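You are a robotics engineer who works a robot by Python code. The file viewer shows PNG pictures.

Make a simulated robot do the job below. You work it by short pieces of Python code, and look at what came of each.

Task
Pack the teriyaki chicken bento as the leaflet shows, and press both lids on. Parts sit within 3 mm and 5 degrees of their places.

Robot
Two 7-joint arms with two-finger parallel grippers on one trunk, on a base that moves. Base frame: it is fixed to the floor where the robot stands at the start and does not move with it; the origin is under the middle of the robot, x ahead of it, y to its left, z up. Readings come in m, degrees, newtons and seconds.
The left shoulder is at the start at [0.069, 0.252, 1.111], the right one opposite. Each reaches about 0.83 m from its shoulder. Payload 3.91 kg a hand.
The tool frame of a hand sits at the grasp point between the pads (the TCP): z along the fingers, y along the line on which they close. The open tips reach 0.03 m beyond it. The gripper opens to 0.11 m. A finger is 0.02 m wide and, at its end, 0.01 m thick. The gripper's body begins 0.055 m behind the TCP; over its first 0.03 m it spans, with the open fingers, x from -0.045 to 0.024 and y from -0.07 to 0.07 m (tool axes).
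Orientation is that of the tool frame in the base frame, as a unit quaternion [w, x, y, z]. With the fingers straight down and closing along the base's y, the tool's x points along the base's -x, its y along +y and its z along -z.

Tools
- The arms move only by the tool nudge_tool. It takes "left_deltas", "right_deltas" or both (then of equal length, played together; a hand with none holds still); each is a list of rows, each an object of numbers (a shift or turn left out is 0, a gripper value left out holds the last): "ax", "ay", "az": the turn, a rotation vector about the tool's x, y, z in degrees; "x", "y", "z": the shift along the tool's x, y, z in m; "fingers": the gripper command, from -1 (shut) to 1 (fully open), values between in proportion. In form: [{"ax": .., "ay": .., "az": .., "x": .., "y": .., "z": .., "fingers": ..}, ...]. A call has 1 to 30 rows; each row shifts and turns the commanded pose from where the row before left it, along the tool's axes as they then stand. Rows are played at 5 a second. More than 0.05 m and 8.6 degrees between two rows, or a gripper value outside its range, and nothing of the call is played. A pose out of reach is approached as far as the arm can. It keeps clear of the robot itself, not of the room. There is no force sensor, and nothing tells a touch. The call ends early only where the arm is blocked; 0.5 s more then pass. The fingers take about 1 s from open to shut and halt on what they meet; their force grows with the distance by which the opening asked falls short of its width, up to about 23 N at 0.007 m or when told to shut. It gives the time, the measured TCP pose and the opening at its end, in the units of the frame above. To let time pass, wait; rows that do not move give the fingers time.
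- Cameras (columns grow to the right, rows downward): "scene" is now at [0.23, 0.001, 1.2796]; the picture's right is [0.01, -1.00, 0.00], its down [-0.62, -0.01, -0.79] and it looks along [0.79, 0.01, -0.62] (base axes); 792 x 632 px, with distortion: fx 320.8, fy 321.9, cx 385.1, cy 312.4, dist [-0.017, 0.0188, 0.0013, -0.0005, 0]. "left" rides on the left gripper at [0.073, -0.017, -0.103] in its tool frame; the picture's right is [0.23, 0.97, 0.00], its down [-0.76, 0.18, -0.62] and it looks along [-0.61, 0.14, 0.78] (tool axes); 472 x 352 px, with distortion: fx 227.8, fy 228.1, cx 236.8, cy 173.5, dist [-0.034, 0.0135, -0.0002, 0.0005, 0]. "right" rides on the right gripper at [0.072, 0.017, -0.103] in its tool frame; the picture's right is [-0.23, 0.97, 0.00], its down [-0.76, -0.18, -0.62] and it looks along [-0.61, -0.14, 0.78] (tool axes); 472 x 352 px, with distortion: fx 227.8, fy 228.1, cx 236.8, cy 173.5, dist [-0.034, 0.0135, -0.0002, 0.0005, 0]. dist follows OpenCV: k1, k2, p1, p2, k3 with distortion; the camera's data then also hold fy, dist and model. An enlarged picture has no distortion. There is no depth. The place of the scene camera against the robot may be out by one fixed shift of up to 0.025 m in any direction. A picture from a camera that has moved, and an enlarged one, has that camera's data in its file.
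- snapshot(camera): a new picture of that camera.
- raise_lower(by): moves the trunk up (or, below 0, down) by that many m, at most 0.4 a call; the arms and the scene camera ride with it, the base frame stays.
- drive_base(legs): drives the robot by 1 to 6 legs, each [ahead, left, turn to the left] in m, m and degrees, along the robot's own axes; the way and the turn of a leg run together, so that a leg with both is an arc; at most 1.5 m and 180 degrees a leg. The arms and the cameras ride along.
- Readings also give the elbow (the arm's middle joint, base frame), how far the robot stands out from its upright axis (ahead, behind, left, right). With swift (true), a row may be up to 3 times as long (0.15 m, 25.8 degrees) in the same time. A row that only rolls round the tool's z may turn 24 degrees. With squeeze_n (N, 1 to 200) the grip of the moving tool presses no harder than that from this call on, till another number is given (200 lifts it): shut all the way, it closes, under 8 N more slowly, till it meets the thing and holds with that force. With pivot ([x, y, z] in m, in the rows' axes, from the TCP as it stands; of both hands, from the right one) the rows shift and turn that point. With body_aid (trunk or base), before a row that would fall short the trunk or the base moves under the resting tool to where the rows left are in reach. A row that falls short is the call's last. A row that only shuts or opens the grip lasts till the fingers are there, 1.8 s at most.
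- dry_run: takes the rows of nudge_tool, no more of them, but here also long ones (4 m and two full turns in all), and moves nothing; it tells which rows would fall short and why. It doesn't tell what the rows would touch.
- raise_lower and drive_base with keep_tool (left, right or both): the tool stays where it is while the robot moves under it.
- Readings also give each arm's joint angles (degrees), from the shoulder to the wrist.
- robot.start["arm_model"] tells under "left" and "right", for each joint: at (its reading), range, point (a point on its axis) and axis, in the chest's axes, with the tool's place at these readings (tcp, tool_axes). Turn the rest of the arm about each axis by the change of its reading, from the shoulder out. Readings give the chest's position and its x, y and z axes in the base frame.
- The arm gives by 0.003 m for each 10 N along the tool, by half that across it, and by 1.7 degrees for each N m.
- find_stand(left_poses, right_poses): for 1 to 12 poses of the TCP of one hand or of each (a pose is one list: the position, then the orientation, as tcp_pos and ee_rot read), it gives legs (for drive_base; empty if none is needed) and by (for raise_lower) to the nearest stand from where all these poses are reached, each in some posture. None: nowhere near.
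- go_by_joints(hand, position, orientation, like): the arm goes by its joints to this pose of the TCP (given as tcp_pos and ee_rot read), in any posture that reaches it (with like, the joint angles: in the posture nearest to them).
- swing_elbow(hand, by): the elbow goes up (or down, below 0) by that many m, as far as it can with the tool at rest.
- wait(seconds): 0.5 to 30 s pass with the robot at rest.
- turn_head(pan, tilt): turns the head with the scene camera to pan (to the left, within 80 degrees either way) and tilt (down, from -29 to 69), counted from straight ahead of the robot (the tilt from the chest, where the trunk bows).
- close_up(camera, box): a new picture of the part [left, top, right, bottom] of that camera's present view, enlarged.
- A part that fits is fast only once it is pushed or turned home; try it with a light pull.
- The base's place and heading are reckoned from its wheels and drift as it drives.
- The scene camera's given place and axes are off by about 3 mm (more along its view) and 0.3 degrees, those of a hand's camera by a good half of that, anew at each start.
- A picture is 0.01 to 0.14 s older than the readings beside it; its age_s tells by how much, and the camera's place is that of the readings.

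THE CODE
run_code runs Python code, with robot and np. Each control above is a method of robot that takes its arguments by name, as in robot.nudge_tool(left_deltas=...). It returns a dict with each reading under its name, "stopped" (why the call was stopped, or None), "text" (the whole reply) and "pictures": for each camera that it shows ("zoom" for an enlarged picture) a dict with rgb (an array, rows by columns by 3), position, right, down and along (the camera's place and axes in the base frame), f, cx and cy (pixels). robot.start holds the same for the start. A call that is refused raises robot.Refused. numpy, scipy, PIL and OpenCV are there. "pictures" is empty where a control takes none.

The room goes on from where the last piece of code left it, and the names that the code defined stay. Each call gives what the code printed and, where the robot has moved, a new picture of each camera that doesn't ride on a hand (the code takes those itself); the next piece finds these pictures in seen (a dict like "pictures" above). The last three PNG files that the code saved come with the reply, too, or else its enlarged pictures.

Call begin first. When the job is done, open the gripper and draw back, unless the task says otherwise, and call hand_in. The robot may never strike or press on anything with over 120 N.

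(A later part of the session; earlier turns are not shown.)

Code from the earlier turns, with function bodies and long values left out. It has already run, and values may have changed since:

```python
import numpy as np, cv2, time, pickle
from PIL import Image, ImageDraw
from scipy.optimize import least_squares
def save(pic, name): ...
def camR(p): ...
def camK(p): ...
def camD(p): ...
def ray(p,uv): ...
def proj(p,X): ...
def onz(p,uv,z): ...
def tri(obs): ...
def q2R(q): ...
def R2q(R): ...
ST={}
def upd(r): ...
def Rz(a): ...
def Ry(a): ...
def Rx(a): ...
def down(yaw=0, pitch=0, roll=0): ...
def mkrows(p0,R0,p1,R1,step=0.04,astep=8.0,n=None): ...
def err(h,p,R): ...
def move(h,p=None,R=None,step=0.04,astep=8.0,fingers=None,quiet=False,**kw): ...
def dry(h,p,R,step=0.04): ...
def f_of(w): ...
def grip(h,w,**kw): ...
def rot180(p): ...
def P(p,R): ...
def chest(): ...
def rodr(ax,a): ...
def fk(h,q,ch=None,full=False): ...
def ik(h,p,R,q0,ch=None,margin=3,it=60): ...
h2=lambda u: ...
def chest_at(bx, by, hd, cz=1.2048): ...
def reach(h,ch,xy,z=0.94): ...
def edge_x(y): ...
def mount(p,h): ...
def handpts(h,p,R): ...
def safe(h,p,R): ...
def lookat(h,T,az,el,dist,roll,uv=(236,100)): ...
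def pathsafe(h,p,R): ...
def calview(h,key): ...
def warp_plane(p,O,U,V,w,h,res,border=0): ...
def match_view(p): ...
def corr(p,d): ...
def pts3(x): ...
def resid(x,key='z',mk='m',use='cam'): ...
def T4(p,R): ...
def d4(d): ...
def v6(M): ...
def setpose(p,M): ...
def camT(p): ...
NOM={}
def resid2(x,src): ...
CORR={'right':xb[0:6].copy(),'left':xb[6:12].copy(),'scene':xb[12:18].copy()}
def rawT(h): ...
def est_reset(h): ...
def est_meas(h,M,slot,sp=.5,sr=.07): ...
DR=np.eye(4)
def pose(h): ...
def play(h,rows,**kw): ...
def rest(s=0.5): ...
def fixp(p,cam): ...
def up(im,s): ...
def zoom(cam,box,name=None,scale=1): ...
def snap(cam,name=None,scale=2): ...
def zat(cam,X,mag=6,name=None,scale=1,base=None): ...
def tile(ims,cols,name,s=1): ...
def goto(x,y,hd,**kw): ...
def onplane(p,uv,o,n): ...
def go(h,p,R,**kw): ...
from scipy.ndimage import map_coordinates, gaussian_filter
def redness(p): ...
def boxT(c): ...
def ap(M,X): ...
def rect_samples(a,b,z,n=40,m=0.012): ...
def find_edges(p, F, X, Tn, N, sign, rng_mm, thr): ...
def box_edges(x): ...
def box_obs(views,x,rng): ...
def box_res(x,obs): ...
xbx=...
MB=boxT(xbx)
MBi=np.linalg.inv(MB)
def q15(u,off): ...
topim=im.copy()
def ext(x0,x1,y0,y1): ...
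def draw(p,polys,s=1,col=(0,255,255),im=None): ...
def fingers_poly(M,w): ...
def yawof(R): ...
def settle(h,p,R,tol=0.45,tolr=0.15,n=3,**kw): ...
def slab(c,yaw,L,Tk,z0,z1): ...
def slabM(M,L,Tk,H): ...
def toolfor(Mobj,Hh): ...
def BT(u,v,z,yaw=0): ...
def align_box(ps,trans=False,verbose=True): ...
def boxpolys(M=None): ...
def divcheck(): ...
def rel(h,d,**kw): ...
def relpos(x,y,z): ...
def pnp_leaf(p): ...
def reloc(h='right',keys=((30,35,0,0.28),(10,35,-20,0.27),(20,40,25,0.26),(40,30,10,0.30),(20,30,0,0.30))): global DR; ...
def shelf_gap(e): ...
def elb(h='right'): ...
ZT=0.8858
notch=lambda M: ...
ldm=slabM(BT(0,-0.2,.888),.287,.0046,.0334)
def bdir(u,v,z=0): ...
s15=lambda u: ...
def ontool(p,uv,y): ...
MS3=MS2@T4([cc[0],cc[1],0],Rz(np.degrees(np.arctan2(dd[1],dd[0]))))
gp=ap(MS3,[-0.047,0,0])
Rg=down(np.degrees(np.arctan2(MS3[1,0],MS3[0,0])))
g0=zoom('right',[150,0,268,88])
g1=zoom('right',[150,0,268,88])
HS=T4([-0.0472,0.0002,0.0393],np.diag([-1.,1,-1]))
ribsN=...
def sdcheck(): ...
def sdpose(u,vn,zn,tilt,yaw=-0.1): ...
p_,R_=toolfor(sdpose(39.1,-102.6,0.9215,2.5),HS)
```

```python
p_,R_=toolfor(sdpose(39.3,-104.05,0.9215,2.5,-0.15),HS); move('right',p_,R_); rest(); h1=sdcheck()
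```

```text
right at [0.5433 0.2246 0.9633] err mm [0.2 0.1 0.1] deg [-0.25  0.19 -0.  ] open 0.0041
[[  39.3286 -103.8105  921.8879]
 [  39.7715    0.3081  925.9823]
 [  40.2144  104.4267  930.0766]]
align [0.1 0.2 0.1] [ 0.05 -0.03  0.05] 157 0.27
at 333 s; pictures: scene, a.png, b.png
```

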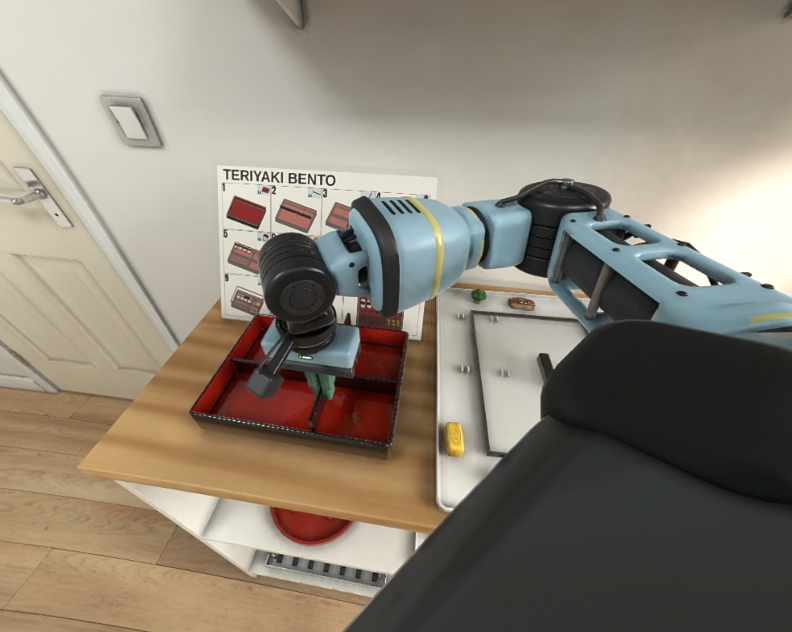

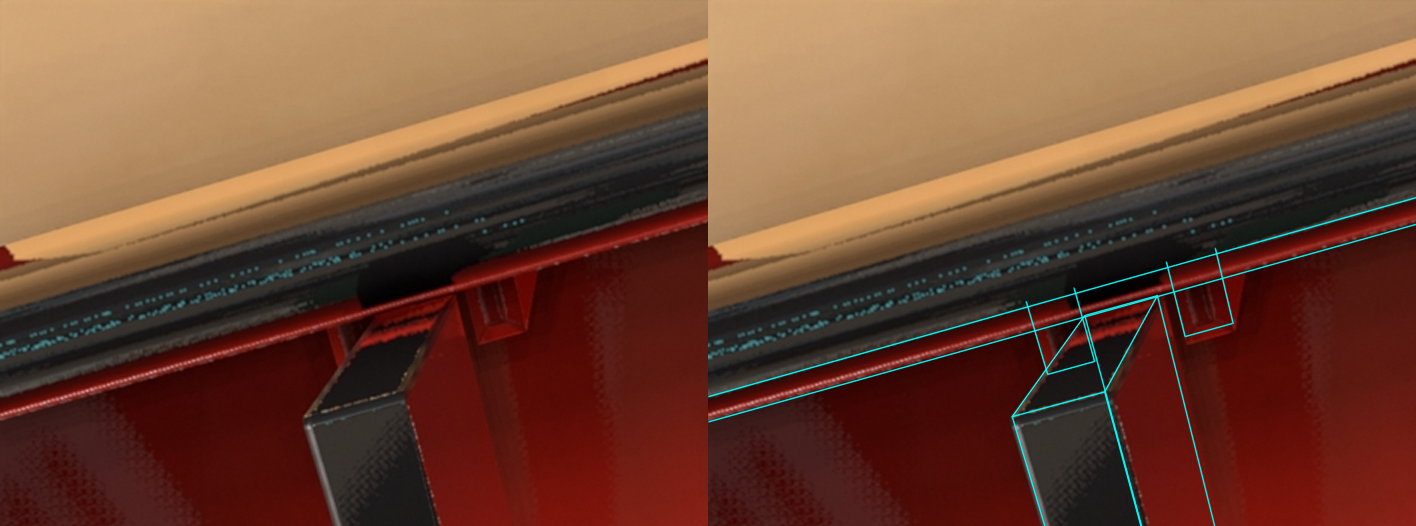

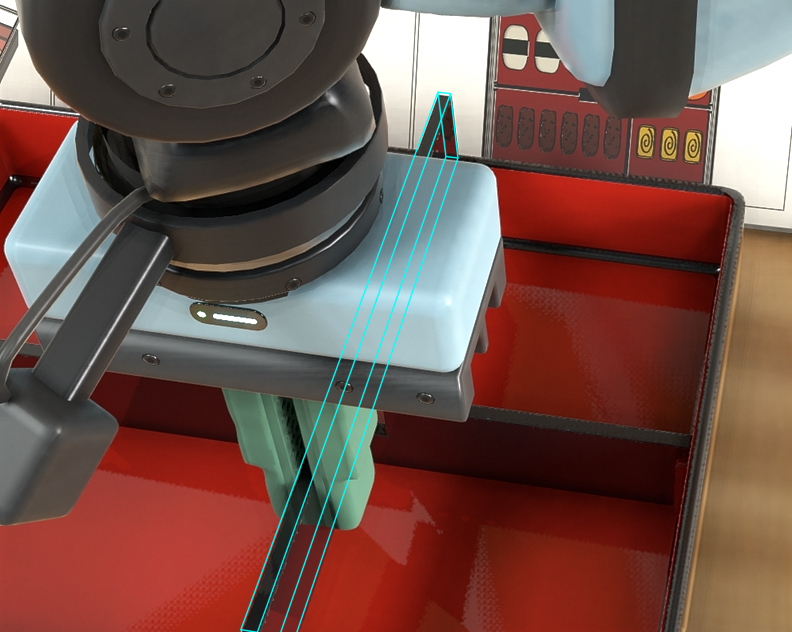

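```python
p_,R_=toolfor(sdpose(39.3,-104.2,0.9222,2.3,-0.2),HS); move('right',p_,R_)
p_,R_=toolfor(sdpose(39.3,-104.3,0.9222,0.0,-0.2),HS); move('right',p_,R_,astep=0.4); rest(); h1=sdcheck()
```

```text
right at [0.5432 0.2246 0.9637] err mm [ 0.1  0.1 -0. ] deg [ 0.06 -0.02 -0.01] open 0.0041
right at [0.5445 0.2246 0.9616] err mm [-0.1 -0.1  0.1] deg [ 0.35 -0.09  0.05] open 0.0041
[[  39.1809 -104.369   922.2202]
 [  39.6612   -0.1703  922.413 ]
 [  40.1415  104.0284  922.6059]]
align [0.2 0.3 0.1] [ 0.05 -0.02  0.09] 158 0.27
at 336 s; pictures: scene, a.png, b.png
```

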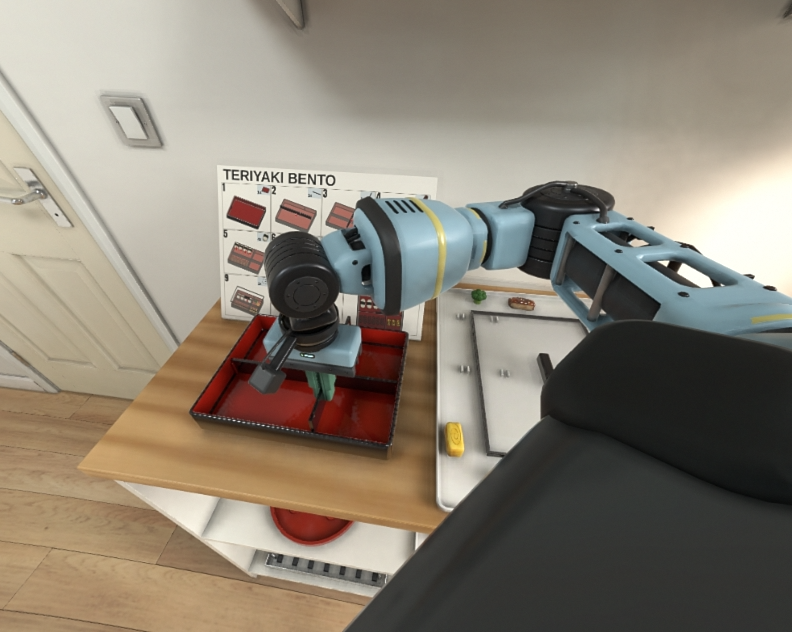

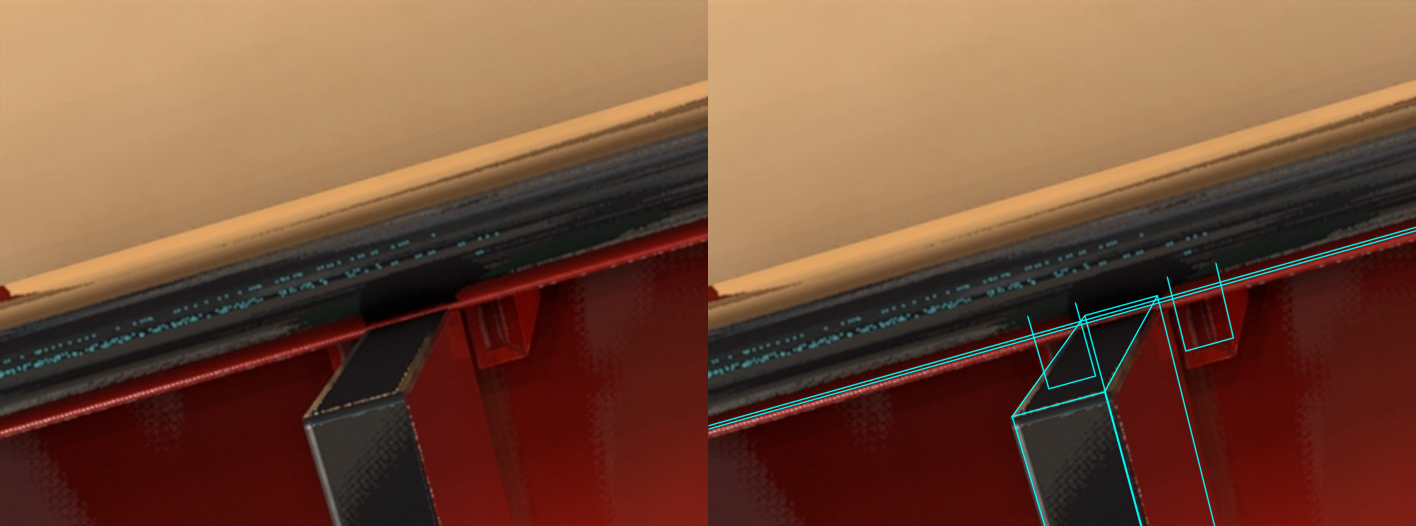

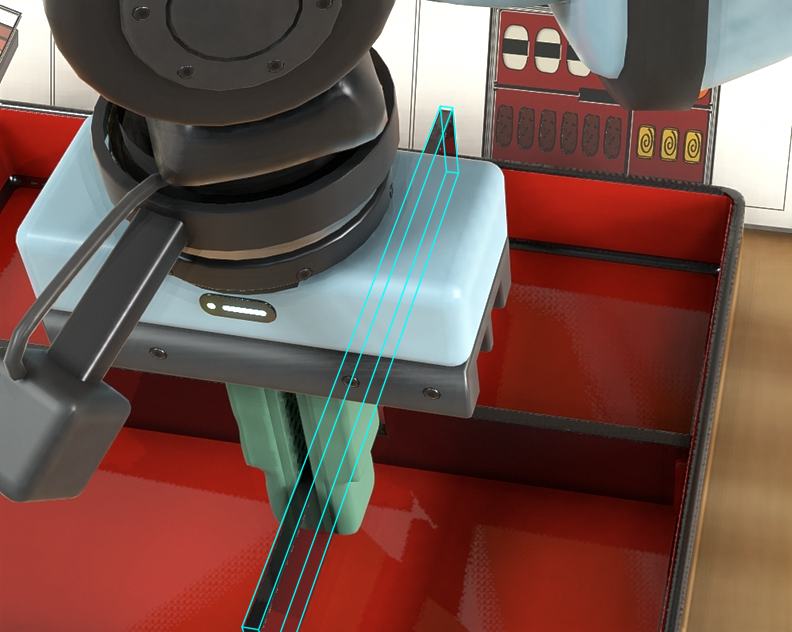

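```python
rel('right',bdir(-0.1,0.5,-1.5)); rel('right',[0,0,-0.0095],step=0.002); rest(); h1=sdcheck()
```

```text
right at [0.5448 0.2247 0.96  ] err mm [-0.2  0.1 -0.2] deg [-0.   -0.01  0.03] open 0.0041
right at [0.5446 0.2247 0.9505] err mm [-0.1  0.1  0. ] deg [-0.06 -0.01  0.05] open 0.0041
[[  39.1284 -104.2164  911.0596]
 [  39.4269   -0.017   911.2402]
 [  39.7254  104.1824  911.4209]]
align [0.1 0.1 0.1] [ 0.03 -0.02  0.06] 170 0.19
at 338 s; pictures: scene, a.png, b.png
```

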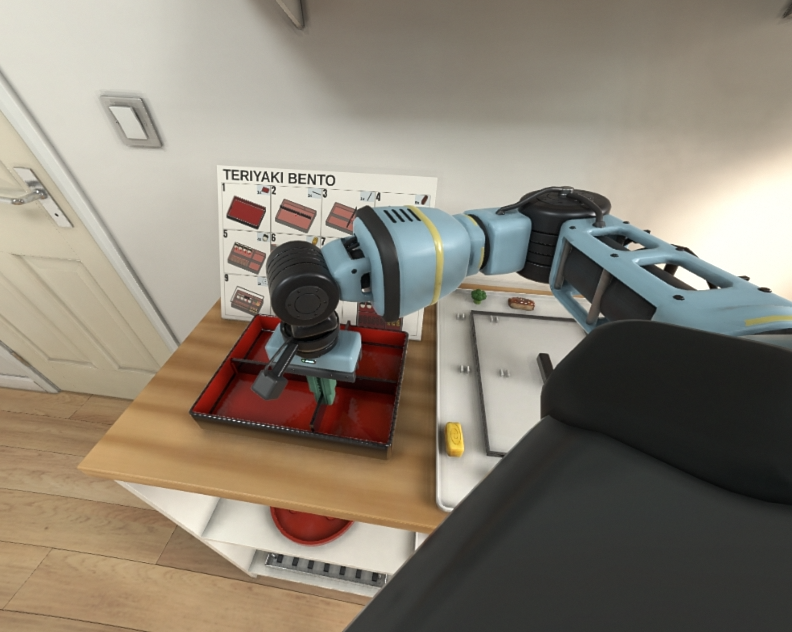

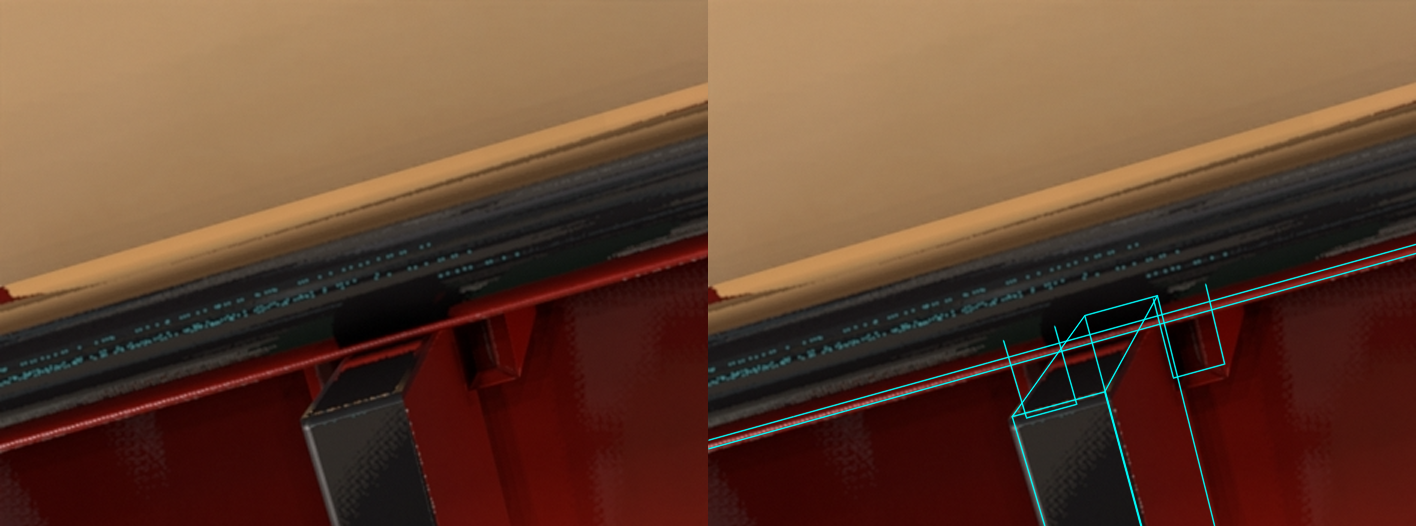

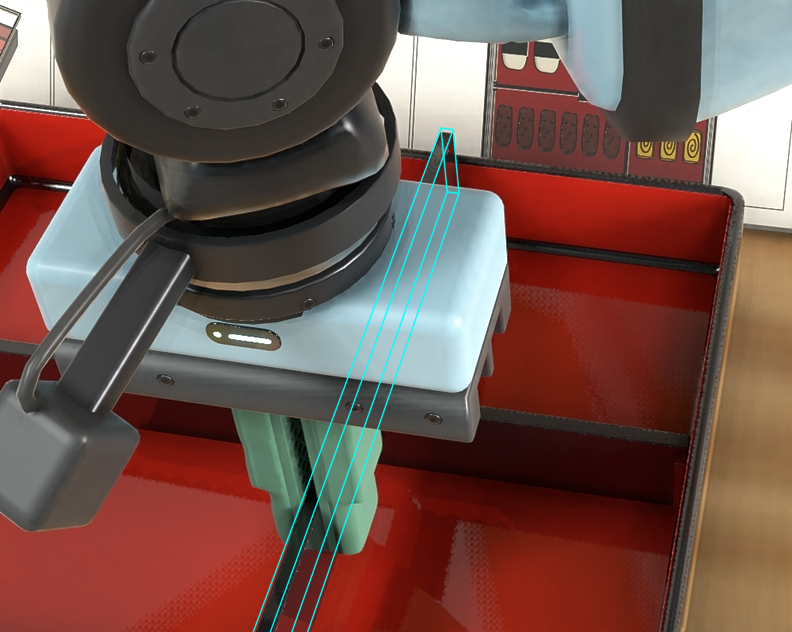

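```python
rel('right',bdir(0,0.2,-12),step=0.002); rest(); h1=sdcheck(); save(Image.open('b.png').convert('RGB').__array__(),'c.png')
```

```text
right at [0.5448 0.2246 0.9385] err mm [-0.  -0.1  0.1] deg [ 0.05 -0.    0.  ] open 0.0041
[[  39.1765 -104.2399  899.0489]
 [  39.5146   -0.0407  899.2921]
 [  39.8528  104.1584  899.5353]]
align [0.  0.  0.1] [ 0.02 -0.03  0.02] 173 0.15
Traceback (most recent call last):
  File "code73", line 2, in <module>
    rel('right',bdir(0,0.2,-12),step=0.002); rest(); h1=sdcheck(); save(Image.open('b.png').convert('RGB').__array__(),'c.png')
                                                                        ^^^^^^^^^^^^^^^^^^^^^^^^^^^^^^^^^^^^^^^^^^^^
AttributeError: 'Image' object has no attribute '__array__'
at 340 s; pictures: scene, a.png, b.png
```

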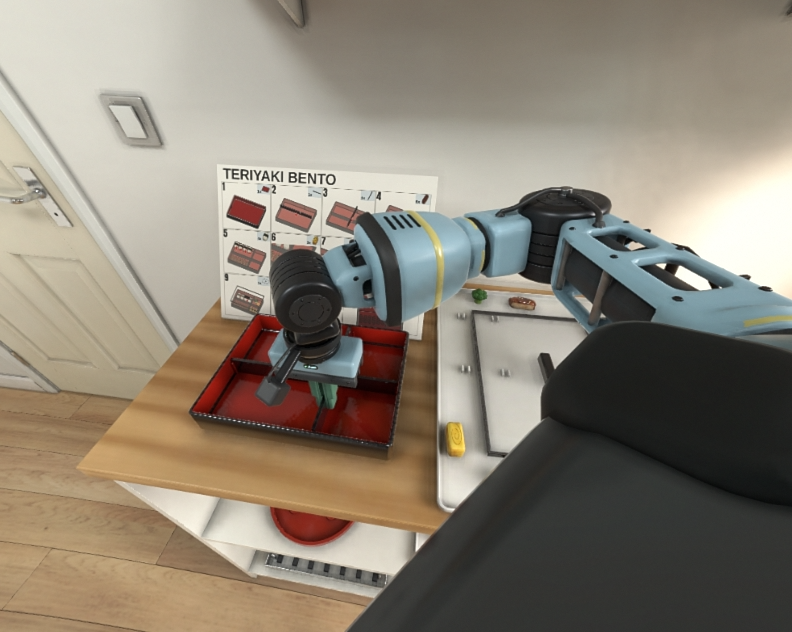

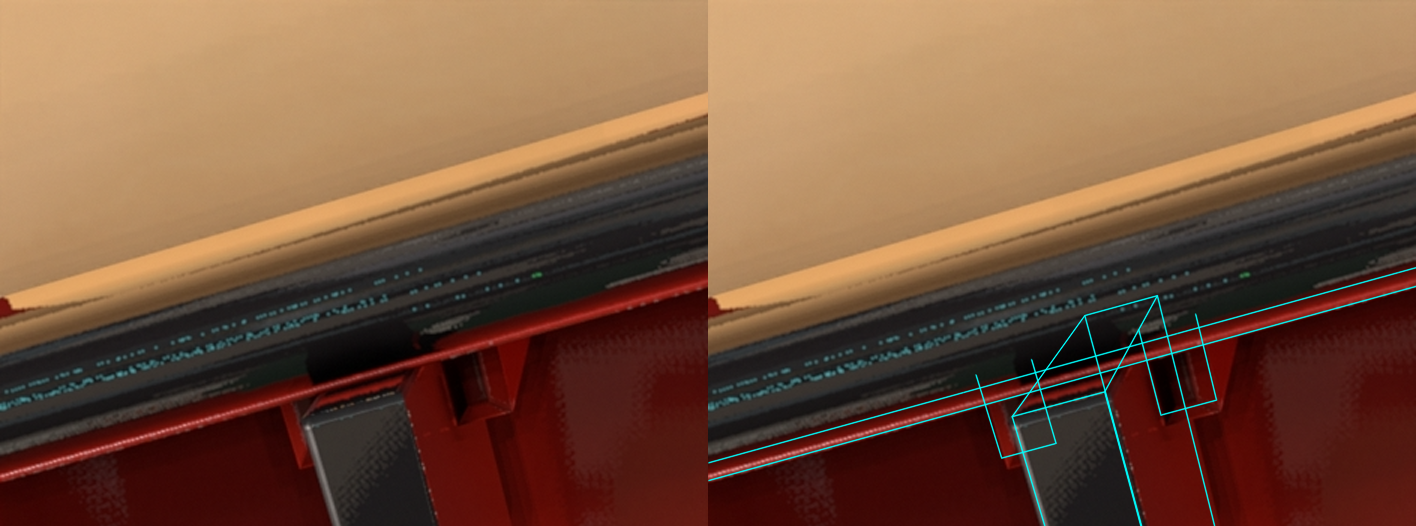

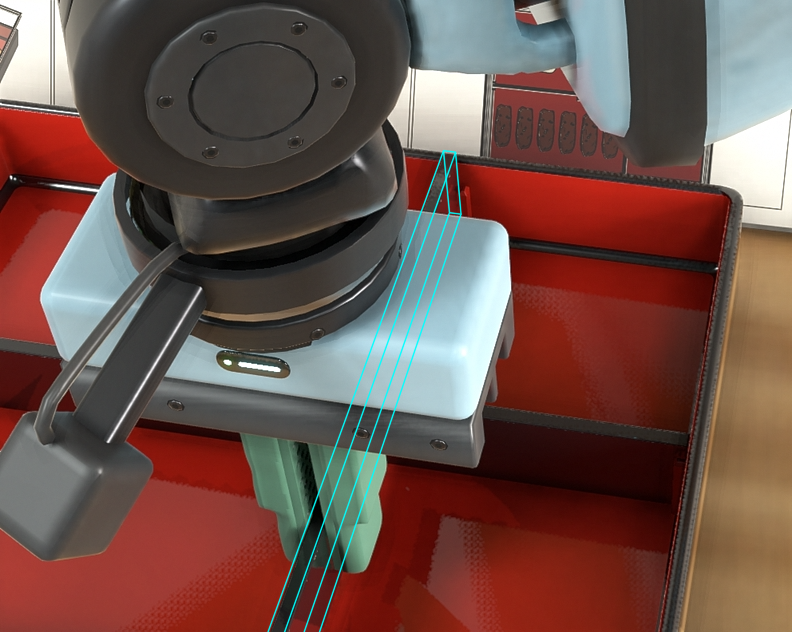

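```python
rel('right',bdir(0,0.2,-11.4),step=0.002); rest(); snap('right'); print(ap(MBi@T4(*pose('right'))@HS,[(-.1042,0,0),(.1042,0,0)])*1000)
grip('right',0.016); rest(); rel('right',[0,0,0.06],step=0.015); grip('right',0.11)
def viewbox(poses,h='right'):
    V=[]
    for (u,v,z,yaw) in poses:
        if not go(h,ap(MB,[u/1000,v/1000,z]),down(xbx[2]+yaw),quiet=True): continue
        rest(); V.append([snap(h),zoom(h,[0,0,236,176]),zoom(h,[236,0,472,176]),zoom(h,[118,10,354,186])])
    return V
VB=viewbox([(40,50,1.03,0),(-60,50,1.03,0),(-60,0,1.03,90),(60,0,1.03,90),(60,-50,1.03,150),(100,20,1.03,60),(100,20,1.03,-30)])
def fitbox(V,free=(0,1,2)):
    vs=[p for v in V for p in v[1:]]; x=xbx.copy()
    for rng in(3,1.8,1.3):
        obs=box_obs(vs,x,rng)
        def f(y): xx=x.copy();xx[list(free)]=y;return box_res(xx,obs)
        s=least_squares(f,x[list(free)],loss='cauchy',f_scale=0.5,x_scale=np.array([.001,.001,.3]+[.001]*7)[list(free)]); x[list(free)]=s.x
    print('box',np.round(x,5),len(s.fun),round(np.median(np.abs(s.fun)),2),'shift uv',np.round(ap(MBi,[x[0],x[1],0])[:2]*1000,2),round(x[2]-xbx[2],3)); return x
x1=fitbox(VB); x2=fitbox(VB,range(10))
sdm=slabM(BT(39.7,0,.888,90),.2084,.0046,.0334)
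tile([draw(VB[i][3],boxpolys()+ldm+sdm,1.5) for i in(0,3,4,5)],2,'a.png')
```

```text
right at [0.5447 0.2244 0.9273] err mm [-0.  -0.2  0.2] deg [0.04 0.   0.01] open 0.0041
[[  39.4708 -104.206   887.9518]
 [  40.1896  104.1924  888.3761]]
right at [0.5445 0.2243 0.9871] err mm [-0.1  0.  -0.2] deg [ 0.05 -0.    0.02] open 0.016
box [0.5872 0.2698 6.6117 0.1452 0.1045 0.9272 0.1419 0.1008 0.888  0.889 ] 1761 0.44 shift uv [-0.3   0.24] 0.031
box [0.5874 0.27   6.5299 0.1455 0.1053 0.9269 0.1425 0.1018 0.8873 0.8877] 1973 0.3 shift uv [-0.45  0.38] -0.05
at 363 s; pictures: scene, a.png
```

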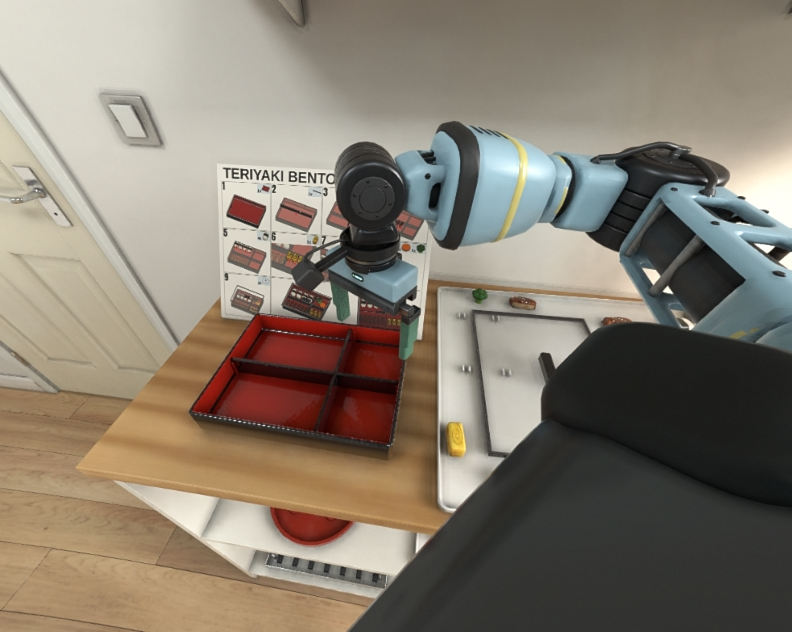

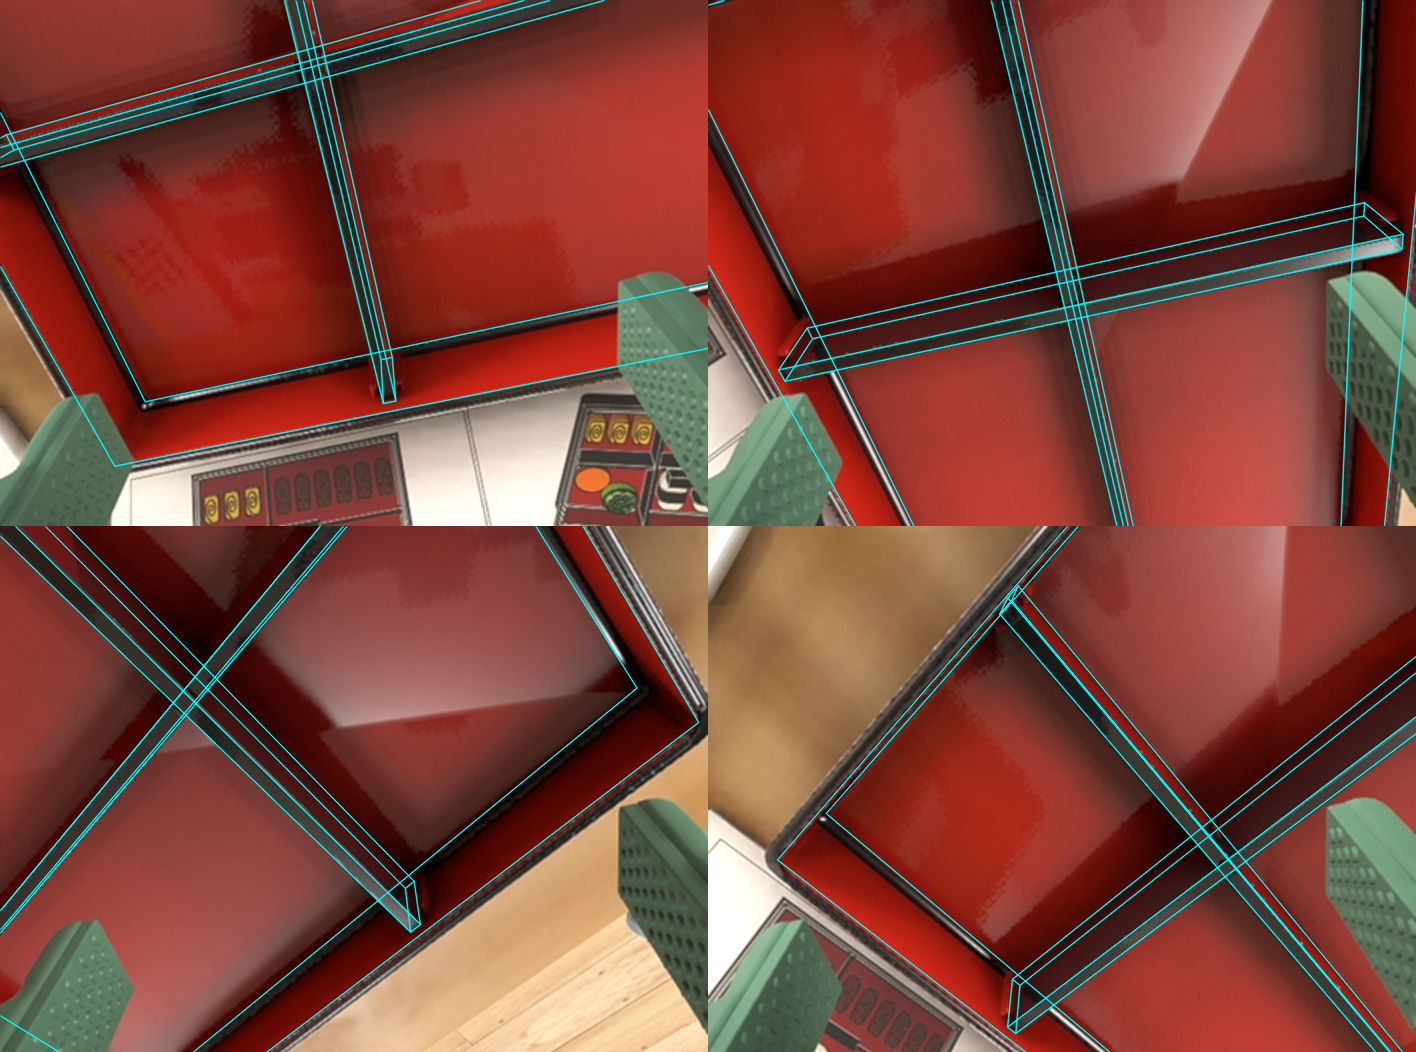

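```python
xbx=np.array([0.5873,0.2699,6.57,0.1454,0.1052,0.927,0.1423,0.1018,0.8876,0.888]); MB=boxT(xbx); MBi=np.linalg.inv(MB); ZF=0.8878
def nadir_pose(xy,yaw,zc=1.125,h='right',pitch=-18):
    R=down(yaw,pitch); return np.array([xy[0],xy[1],zc])-R@(NOM[h]@d4(CORR[h]))[:3,3],R
def ortho(p,M,z,half=(0.045,0.045),res=0.00015):
    # M: frame whose x is image right and y is image up
    w,h=int(2*half[0]/res)+1,int(2*half[1]/res)+1
    O=ap(M,[-(w-1)/2*res,(h-1)/2*res,z]); return warp_plane(p,O,M[:3,0],-M[:3,1],w,h,res)[0]
def F2(xy,yaw=0,z=0): return T4([xy[0],xy[1],z],Rz(yaw))
go('right',(0.68,0.0,1.02),down(10),quiet=True); go('right',(0.78,-0.25,1.02),down(0),quiet=True)
c3=np.array([0.825,-0.385])
go('right',*nadir_pose(c3,0)); rest(); elb(); b_=snap('right','a.png'); n3=zat('right',[*c3,0.9],2.5); save(ortho(n3,F2(c3,-90),0.897,(0.08,0.06),0.0002),'b.png')
```

```text
right at [ 0.8604 -0.403   1.0082] err mm [-0.5 -0.8 -0.1] deg [ 0.2   0.16 -0.03] open 0.1099
  elbow [ 0.613 -0.38   1.206] shelf gap 0.251 [102.2, 108.3, -88.7, 53.8, 96.1, -104.4, 1.3]
at 368 s; pictures: scene, a.png, b.png
```

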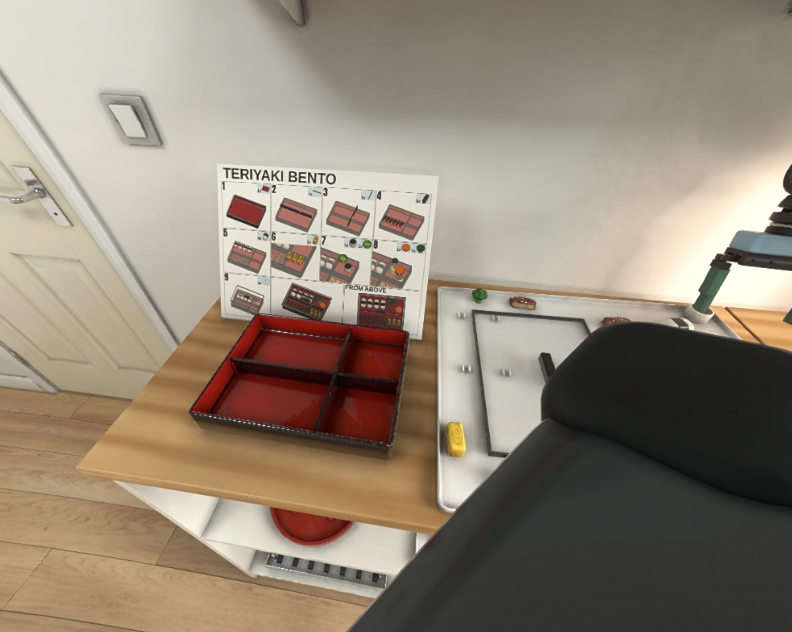

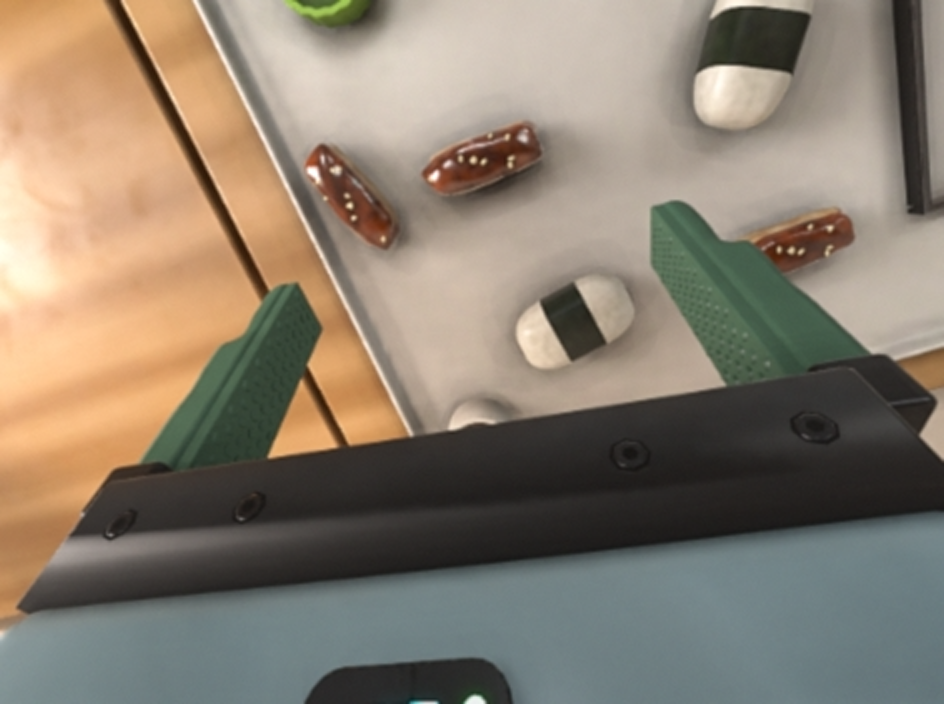

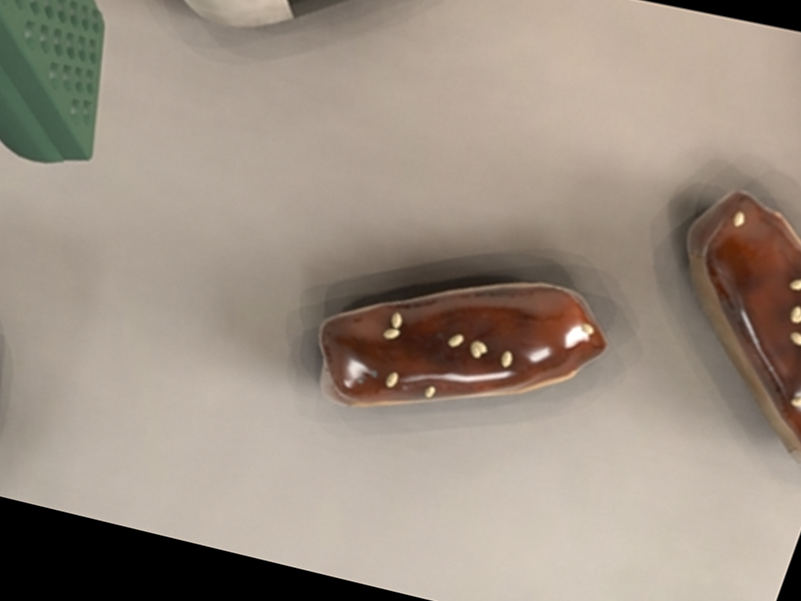

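```python
c3=ap(F2(c3,-90),[(463-400)*.0002,(300-345)*.0002,0])[:2]; print(c3)
CV=[]
go('right',*nadir_pose(c3,0,1.11),quiet=True); rest(); CV.append(zat('right',[*c3,0.9],3.2))
for yaw in(-30,60,150):
    R=down(yaw); p=np.array([*c3,0.975])+Rz(yaw)@[-0.025,0,0]; go('right',p,R,quiet=True); rest(); CV.append(zat('right',[*c3,0.9],4))
Mc=F2(c3,5)
ims=[ortho(p,Mc,0.905,(0.02,0.036),0.000125) for p in CV]
u0,v0=701.5+(-69.0)*3.738,568.5+54*3.765
lf=cv2.warpAffine(topim,np.array([[0.125*3.738,0,u0-160*0.125*3.738],[0,0.125*3.765,v0-288*0.125*3.765]]),(321,577),flags=cv2.INTER_CUBIC|cv2.WARP_INVERSE_MAP)
lf=np.clip((lf.astype(float)-25)*3,0,255).astype(np.uint8)
tile(ims+[lf],5,'a.png')
```

```text
[ 0.816  -0.3976]
at 378 s; pictures: scene, a.png
```

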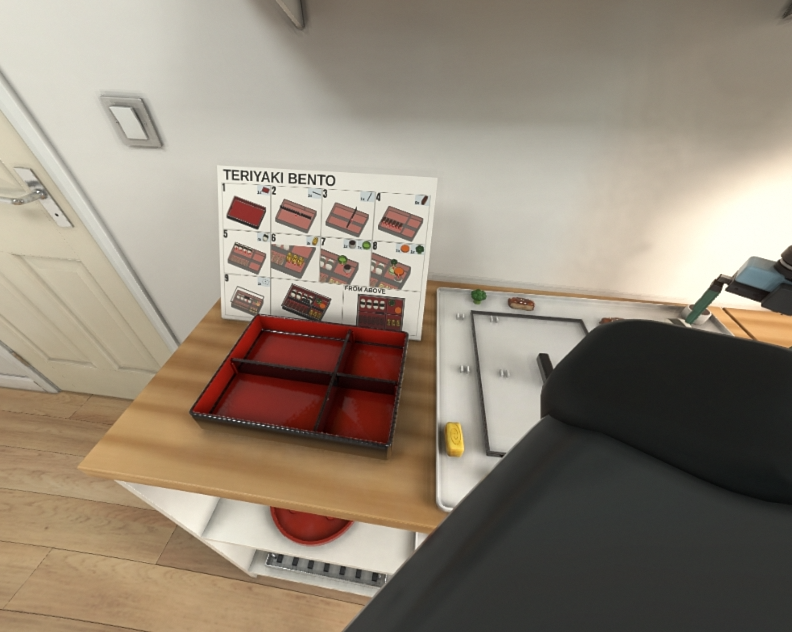

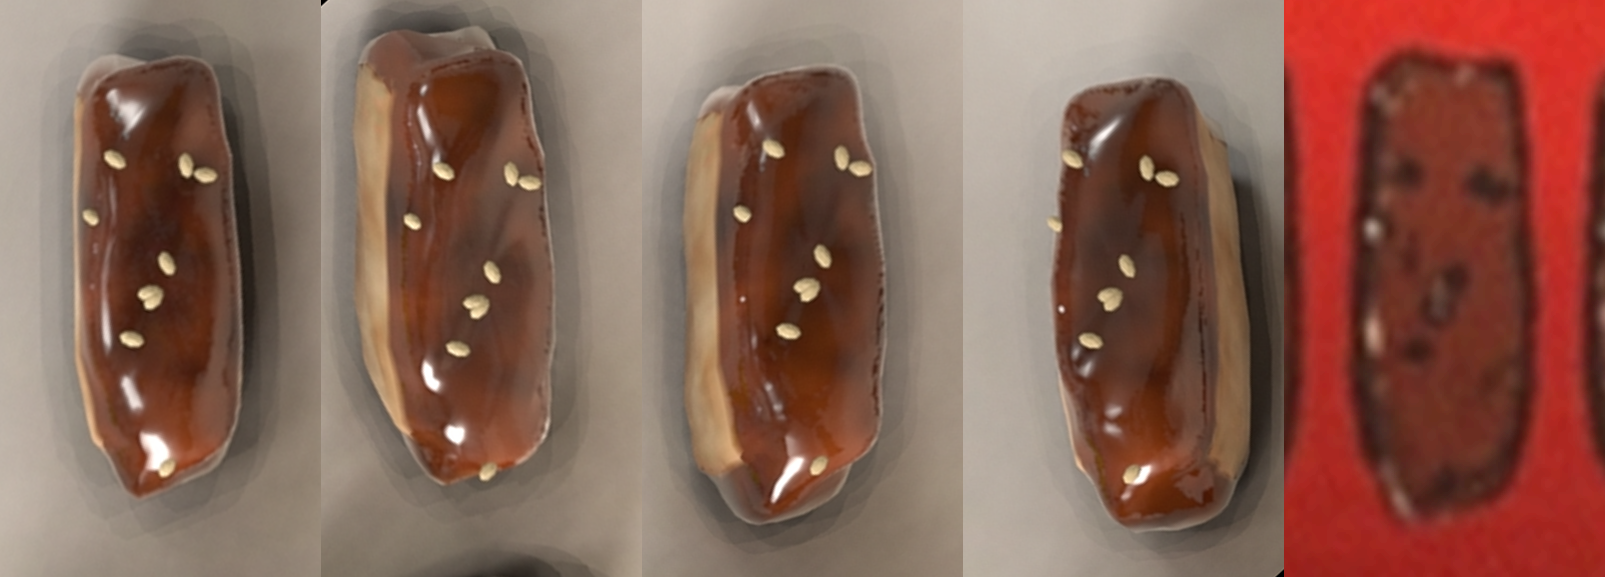

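```python
sp=[[(115,159),(186,165),(205,174),(90,216),(167,263),(150,296),(131,339),(167,467)],
[(443,171),(511,173),(529,183),(412,221),(492,271),(476,306),(458,348),(487,471)],
[(773,148),(841,157),(860,168),(742,213),(822,255),(806,289),(788,330),(819,466)],
[(1072,158),(1147,167),(1167,178),(1054,224),(1127,265),(1110,298),(1090,340),(1131,474)]]
uvs=[proj(CV[i],ap(Mc,[((u-321*i-160)*.000125,(288-v)*.000125,.905) for u,v in sp[i]])) for i in range(4)]
def fs(x):
    X=x[:24].reshape(8,3); out=[]
    for i in range(4):
        d=x[24+3*i:27+3*i]; out+=[(proj(CV[i],X+d)-uvs[i]).ravel()/1.0,d/0.0004]
    return np.concatenate(out)
s=least_squares(fs,np.r_[np.array([tri([(CV[i],uvs[i][k]) for i in range(4)])[0] for k in range(8)]).ravel(),np.zeros(12)],x_scale=.001)
SX=ap(np.linalg.inv(Mc),s.x[:24].reshape(8,3)); print(SX*1000,s.x[24:]*1000,np.abs(s.fun).max())
dr_=np.array([(-4.6,14.1),(5.25,12.9),(1.5,1.1),(-0.4,-2.1),(-3.4,-7.75)])/1000
re_=np.array([SX[0],(SX[1]+SX[2])/2,SX[4],SX[5],SX[6]])[:,:2]
s2=least_squares(lambda x:(ap(F2(x[:2],x[2]),np.c_[dr_,np.zeros(5)])[:,:2]-re_).ravel()*1000,[0,0,0]); print(s2.x,s2.fun)
o=[]
for yw in(s2.x[2],0):
    Mp=Mc@F2(s2.x[:2],yw); im=ortho(CV[0],Mp,0.899,(0.02,0.036),0.000125); o+=[im,(im*0.5+lf*0.5).astype(np.uint8)]
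tile(o+[lf],5,'a.png')
```

```text
[[ -5.3347  15.563  907.7306]
 [  3.4723  14.966  906.673 ]
 [  5.8472  13.7214 906.4716]
 [ -8.4538   8.5618 905.5802]
 [  1.0772   2.8218 906.7593]
 [ -0.9798  -1.3779 906.9476]
 [ -3.314   -6.5795 907.1629]
 [  1.1034 -22.7338 905.426 ]] [-0.2656  0.3141  0.0051 -0.3423 -0.1223 -0.1839  0.5174  0.3717  0.4129  0.0905 -0.5635 -0.2342] 1.4087317452935575
[-0.0004  0.0013  1.4612] [ 0.0213 -0.2711 -0.0958 -0.0002  0.0389 -0.3701  0.2781  0.5822 -0.2426  0.0591]
at 378 s; pictures: a.png
```

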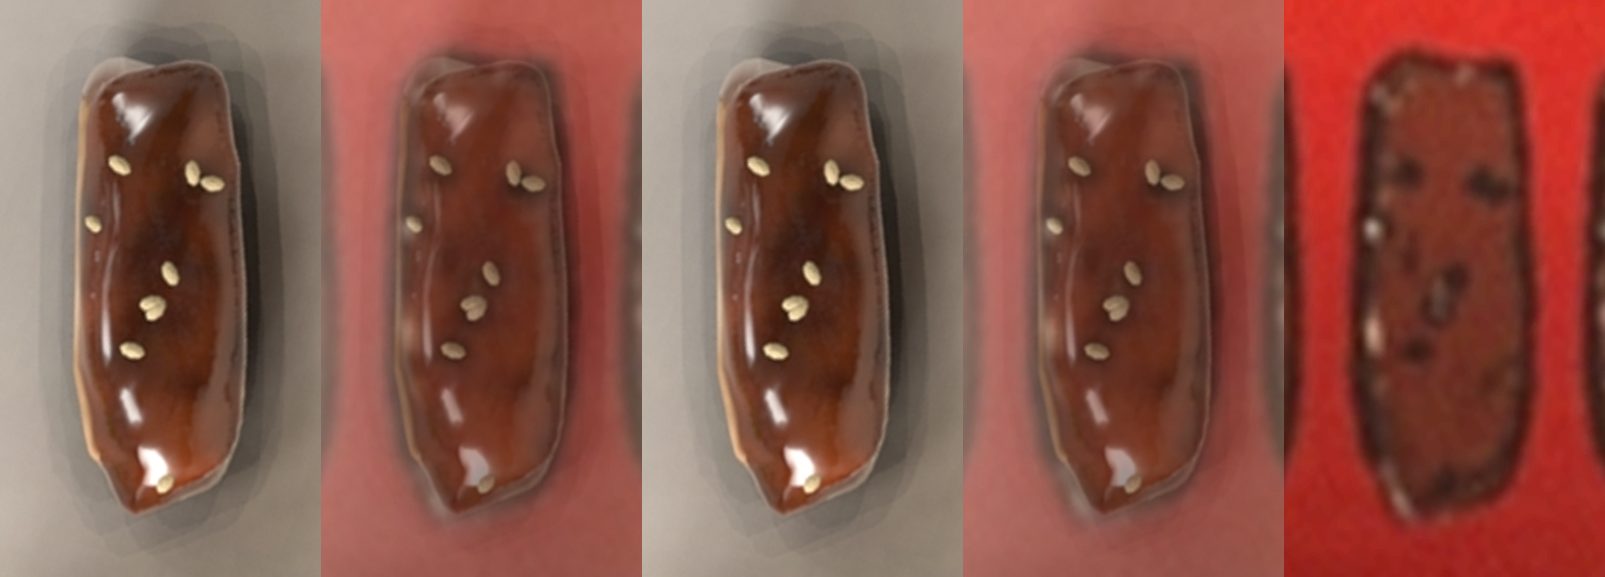

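```python
Mp=Mc@F2((-0.0004,0.0013),0.5); SEED=ap(np.linalg.inv(Mp@T4([0,0,ZT],np.eye(3))),ap(Mc,SX)); print(SEED*1000)
lib4=r'''
def cream(p):
    im=p['rgb'].astype(float)+2; R,G,B=im[...,0],im[...,1],im[...,2]
    return G*np.clip((G-B)/G/0.18,0,1)*np.clip((G/R-0.55)/0.2,0,1)
def fit_chick(p,M0,rng=0.004,ang=8,full=False):
    # M0: 4x4 guess (with base height); returns pose, rms mm, n
    C=cream(p); d=np.linalg.norm(M0[:3,3]+[0,0,.02]-p['position']); s=p['f']/d/1000
    D=gaussian_filter(C,0.55*s)-gaussian_filter(C,1.5*s); D=np.clip(D/np.percentile(D,99.9),-.3,1)
    st=0.0005 if rng<0.008 else 0.0008
    g=np.arange(-rng,rng+1e-6,st); gx,gy=[a.ravel() for a in np.meshgrid(g,g)]; best=(-9,)
    Rc=camR(p)
    for a in np.arange(-ang,ang+.1,2):
        L=(SEED@Rz(a).T)[None]+np.stack([gx,gy,0*gx],1)[:,None]
        Xc=(ap(M0,L.reshape(-1,3))-p['position'])@Rc; u=Xc[:,:2]/Xc[:,2:]*p['f']+[p['cx'],p['cy']]
        sc=map_coordinates(D,[u[:,1],u[:,0]],order=1).reshape(-1,8).sum(1); k=sc.argmax()
        if sc[k]>best[0]: best=(sc[k],gx[k],gy[k],a)
    x=np.array(best[1:]); M=M0@F2(x[:2],x[2]); yy,xx=np.mgrid[:C.shape[0],:C.shape[1]]
    for it in range(2):
        u=proj(p,ap(M,SEED)); ids=[];pts=[]
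        for k in range(8):
            c=u[k].copy()
            for j in range(3):
                w=np.exp(-((xx-c[0])**2+(yy-c[1])**2)/(2*(0.75*s)**2))*np.clip(D,0,1)**2
                if w.sum()<1e-6: break
                c=np.array([(w*xx).sum(),(w*yy).sum()])/w.sum()
            if map_coordinates(D,[[c[1]],[c[0]]],order=1)[0]>0.25 and np.linalg.norm(c-u[k])<1.3*s: ids.append(k);pts.append(c)
        if len(ids)<4: return M,9.,len(ids)
        pts=np.array(pts)
        r=least_squares(lambda y:(proj(p,ap(M0@F2(y[:2],y[2]),SEED[ids]))-pts).ravel()/s,x,loss='soft_l1',f_scale=0.2,x_scale=[.001,.001,2]); x=r.x; M=M0@F2(x[:2],x[2])
    return M,float(np.sqrt(np.mean(r.fun**2))),len(ids)
def yaw4(M): return np.degrees(np.arctan2(M[1,0],M[0,0]))
def wrap(a): return (a+180)%360-180
def j7const(path,h='right'):
    q=np.array(ST[h+'_joint angles'],float); p0,R0=pose(h); c=q[6]+yawof(R0); y=yawof(R0); Di=np.linalg.inv(DR)
    for p in path:
        n=int(np.linalg.norm(p-p0)/0.06)+1
        for s in np.linspace(0,1,n+1)[1:]:
            y=c; q[6]=0
            q,e=ik(h,ap(Di,p0+(p-p0)*s),Di[:3,:3]@down(y),q,margin=0,it=25); c=q[6]+y
        p0=p
    return c
def route(p0,p1,zt):
    sh=ap(DR,np.array(ST['chest position'])+chest()[1]@[0.02,-0.252,0]); W=[]
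    a,b=p0[:2]-sh[:2],p1[:2]-sh[:2]; t=np.clip(-a@(b-a)/max(1e-9,(b-a)@(b-a)),0,1); m=a+t*(b-a); r=np.linalg.norm(m)
    if 0<t<1 and r<0.31: W.append(np.r_[sh[:2]+m/r*0.335,zt])
    a,b=p0[:2],p1[:2]
    ts=[s for s in np.linspace(0,1,21) if (a+s*(b-a))[1]>0.0 and (a+s*(b-a))[0]>0.70]
    if ts and min(a[1],b[1])<0.06 and max(a[1],b[1])>0.1 and not W: W.append(np.array([0.70,0.0 if min(a[1],b[1])<0 else 0.03,zt]))
    return W
def travel(p,yaw,pitch=0,zt=1.0,h='right',step=0.035,astep=8):
    p=np.array(p,float); p0,R0=pose(h)
    if p0[2]<zt-0.012: move(h,[p0[0],p0[1],zt],R0,step=0.02,quiet=True); p0,R0=pose(h)
    top=np.array([p[0],p[1],max(zt,p[2])]); W=route(p0,top,zt)+[top]
    c=j7const(W,h); y0=yawof(R0); y1=y0+wrap(yaw-y0); y1=min((y1,y1+360,y1-360),key=lambda y:abs(c-y))
    pt0=np.degrees(np.arcsin(np.clip(R0[:2,2]@(Rz(y0)[:2,0]),-1,1)))
    L=np.cumsum([np.linalg.norm(b-a)+1e-4 for a,b in zip([p0]+W[:-1],W)]); rows=[]; pp,RR=p0,R0; s0=0
    for w,s1 in zip(W,L/L[-1]):
        k=int(abs(y1-y0)*(s1-s0)/90)+1; pa=pp.copy()
        for j in range(1,k+1):
            s=s0+(s1-s0)*j/k; pn=pa+(w-pa)*j/k; Rn=down(y0+(y1-y0)*s,pt0+(pitch-pt0)*s)
            rows.append((pp,RR,pn,Rn)); pp,RR=pn,Rn
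        s0=s1
    t=robot.dry_run(**{h+'_deltas':sum([mkrows(*r,n=max(2,min(6,28//len(rows)))) for r in rows],[])})['text']
    if 'every row' not in t: raise RuntimeError('travel: '+t+f' predicted J7 {c-y1:.0f}')
    r=play(h,sum([mkrows(*r,step,astep) for r in rows],[]))
    if r['stopped']: raise RuntimeError('stopped')
    if top[2]>p[2]+1e-4: move(h,p,down(yaw,pitch),step=0.02,quiet=True)
    e=ap(DR,ST[h+'_elbow'])
    if shelf_gap(e)<0.14: print('ELBOW near shelf',e)
def look(xy,yaw,zc=1.12,mag=3.0,z=0.9,h='right'):
    p,R=nadir_pose(xy,yaw,zc,h); travel(p,yaw,-18,zt=max(0.995,min(1.0,p[2])),h=h); rest(); return zat(h,[xy[0],xy[1],z],mag)
'''
open('/workdir/lib4.py','w').write(lib4); exec(lib4)
for p in CV:
    M,r,n=fit_chick(p,Mp@F2((0.002,-0.002),5,ZT)); print(M[:2,3],yaw4(M),r,n)
M,r,n=fit_chick(n3,F2((0.82,-0.39),0,ZT),0.015,180); print(M[:2,3],yaw4(M),r,n)
print(ST['right_joint angles'],yawof(pose('right')[1]),j7const([np.array([0.816,-0.3976,0.95])]))
print(j7const([np.array([0.7,-0.05,1.0]),ap(MB,[-.127,-.054,1.0])]))
```

```text
[[ -4.81    14.3055  21.9306]
 [  3.9914  13.6317  20.873 ]
 [  6.3554  12.3664  20.6716]
 [ -7.9901   7.3318  19.7802]
 [  1.4904   1.5089  20.9593]
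 [ -0.6031  -2.6727  21.1476]
 [ -2.9827  -7.8537  21.3629]
 [  1.2936 -24.046   19.626 ]]
[ 0.8152 -0.3961] 5.4106715183519265 0.047589635565716666 8
[ 0.815  -0.3965] 5.411416047338263 0.07578694767877836 8
[ 0.8161 -0.3959] 5.463246510562945 0.05066681308524078 8
[ 0.8156 -0.3971] 5.485751573513107 0.04141514623880683 8
[ 0.8159 -0.3973] 5.316338675156043 0.043192664826703156 8
[109.0, 124.4, -95.9, 78.9, 91.7, -84.0, -139.9] 150.0932587989988 14.005286664186766
115.14112749652526
at 378 s; pictures: none, as the robot has not moved
```

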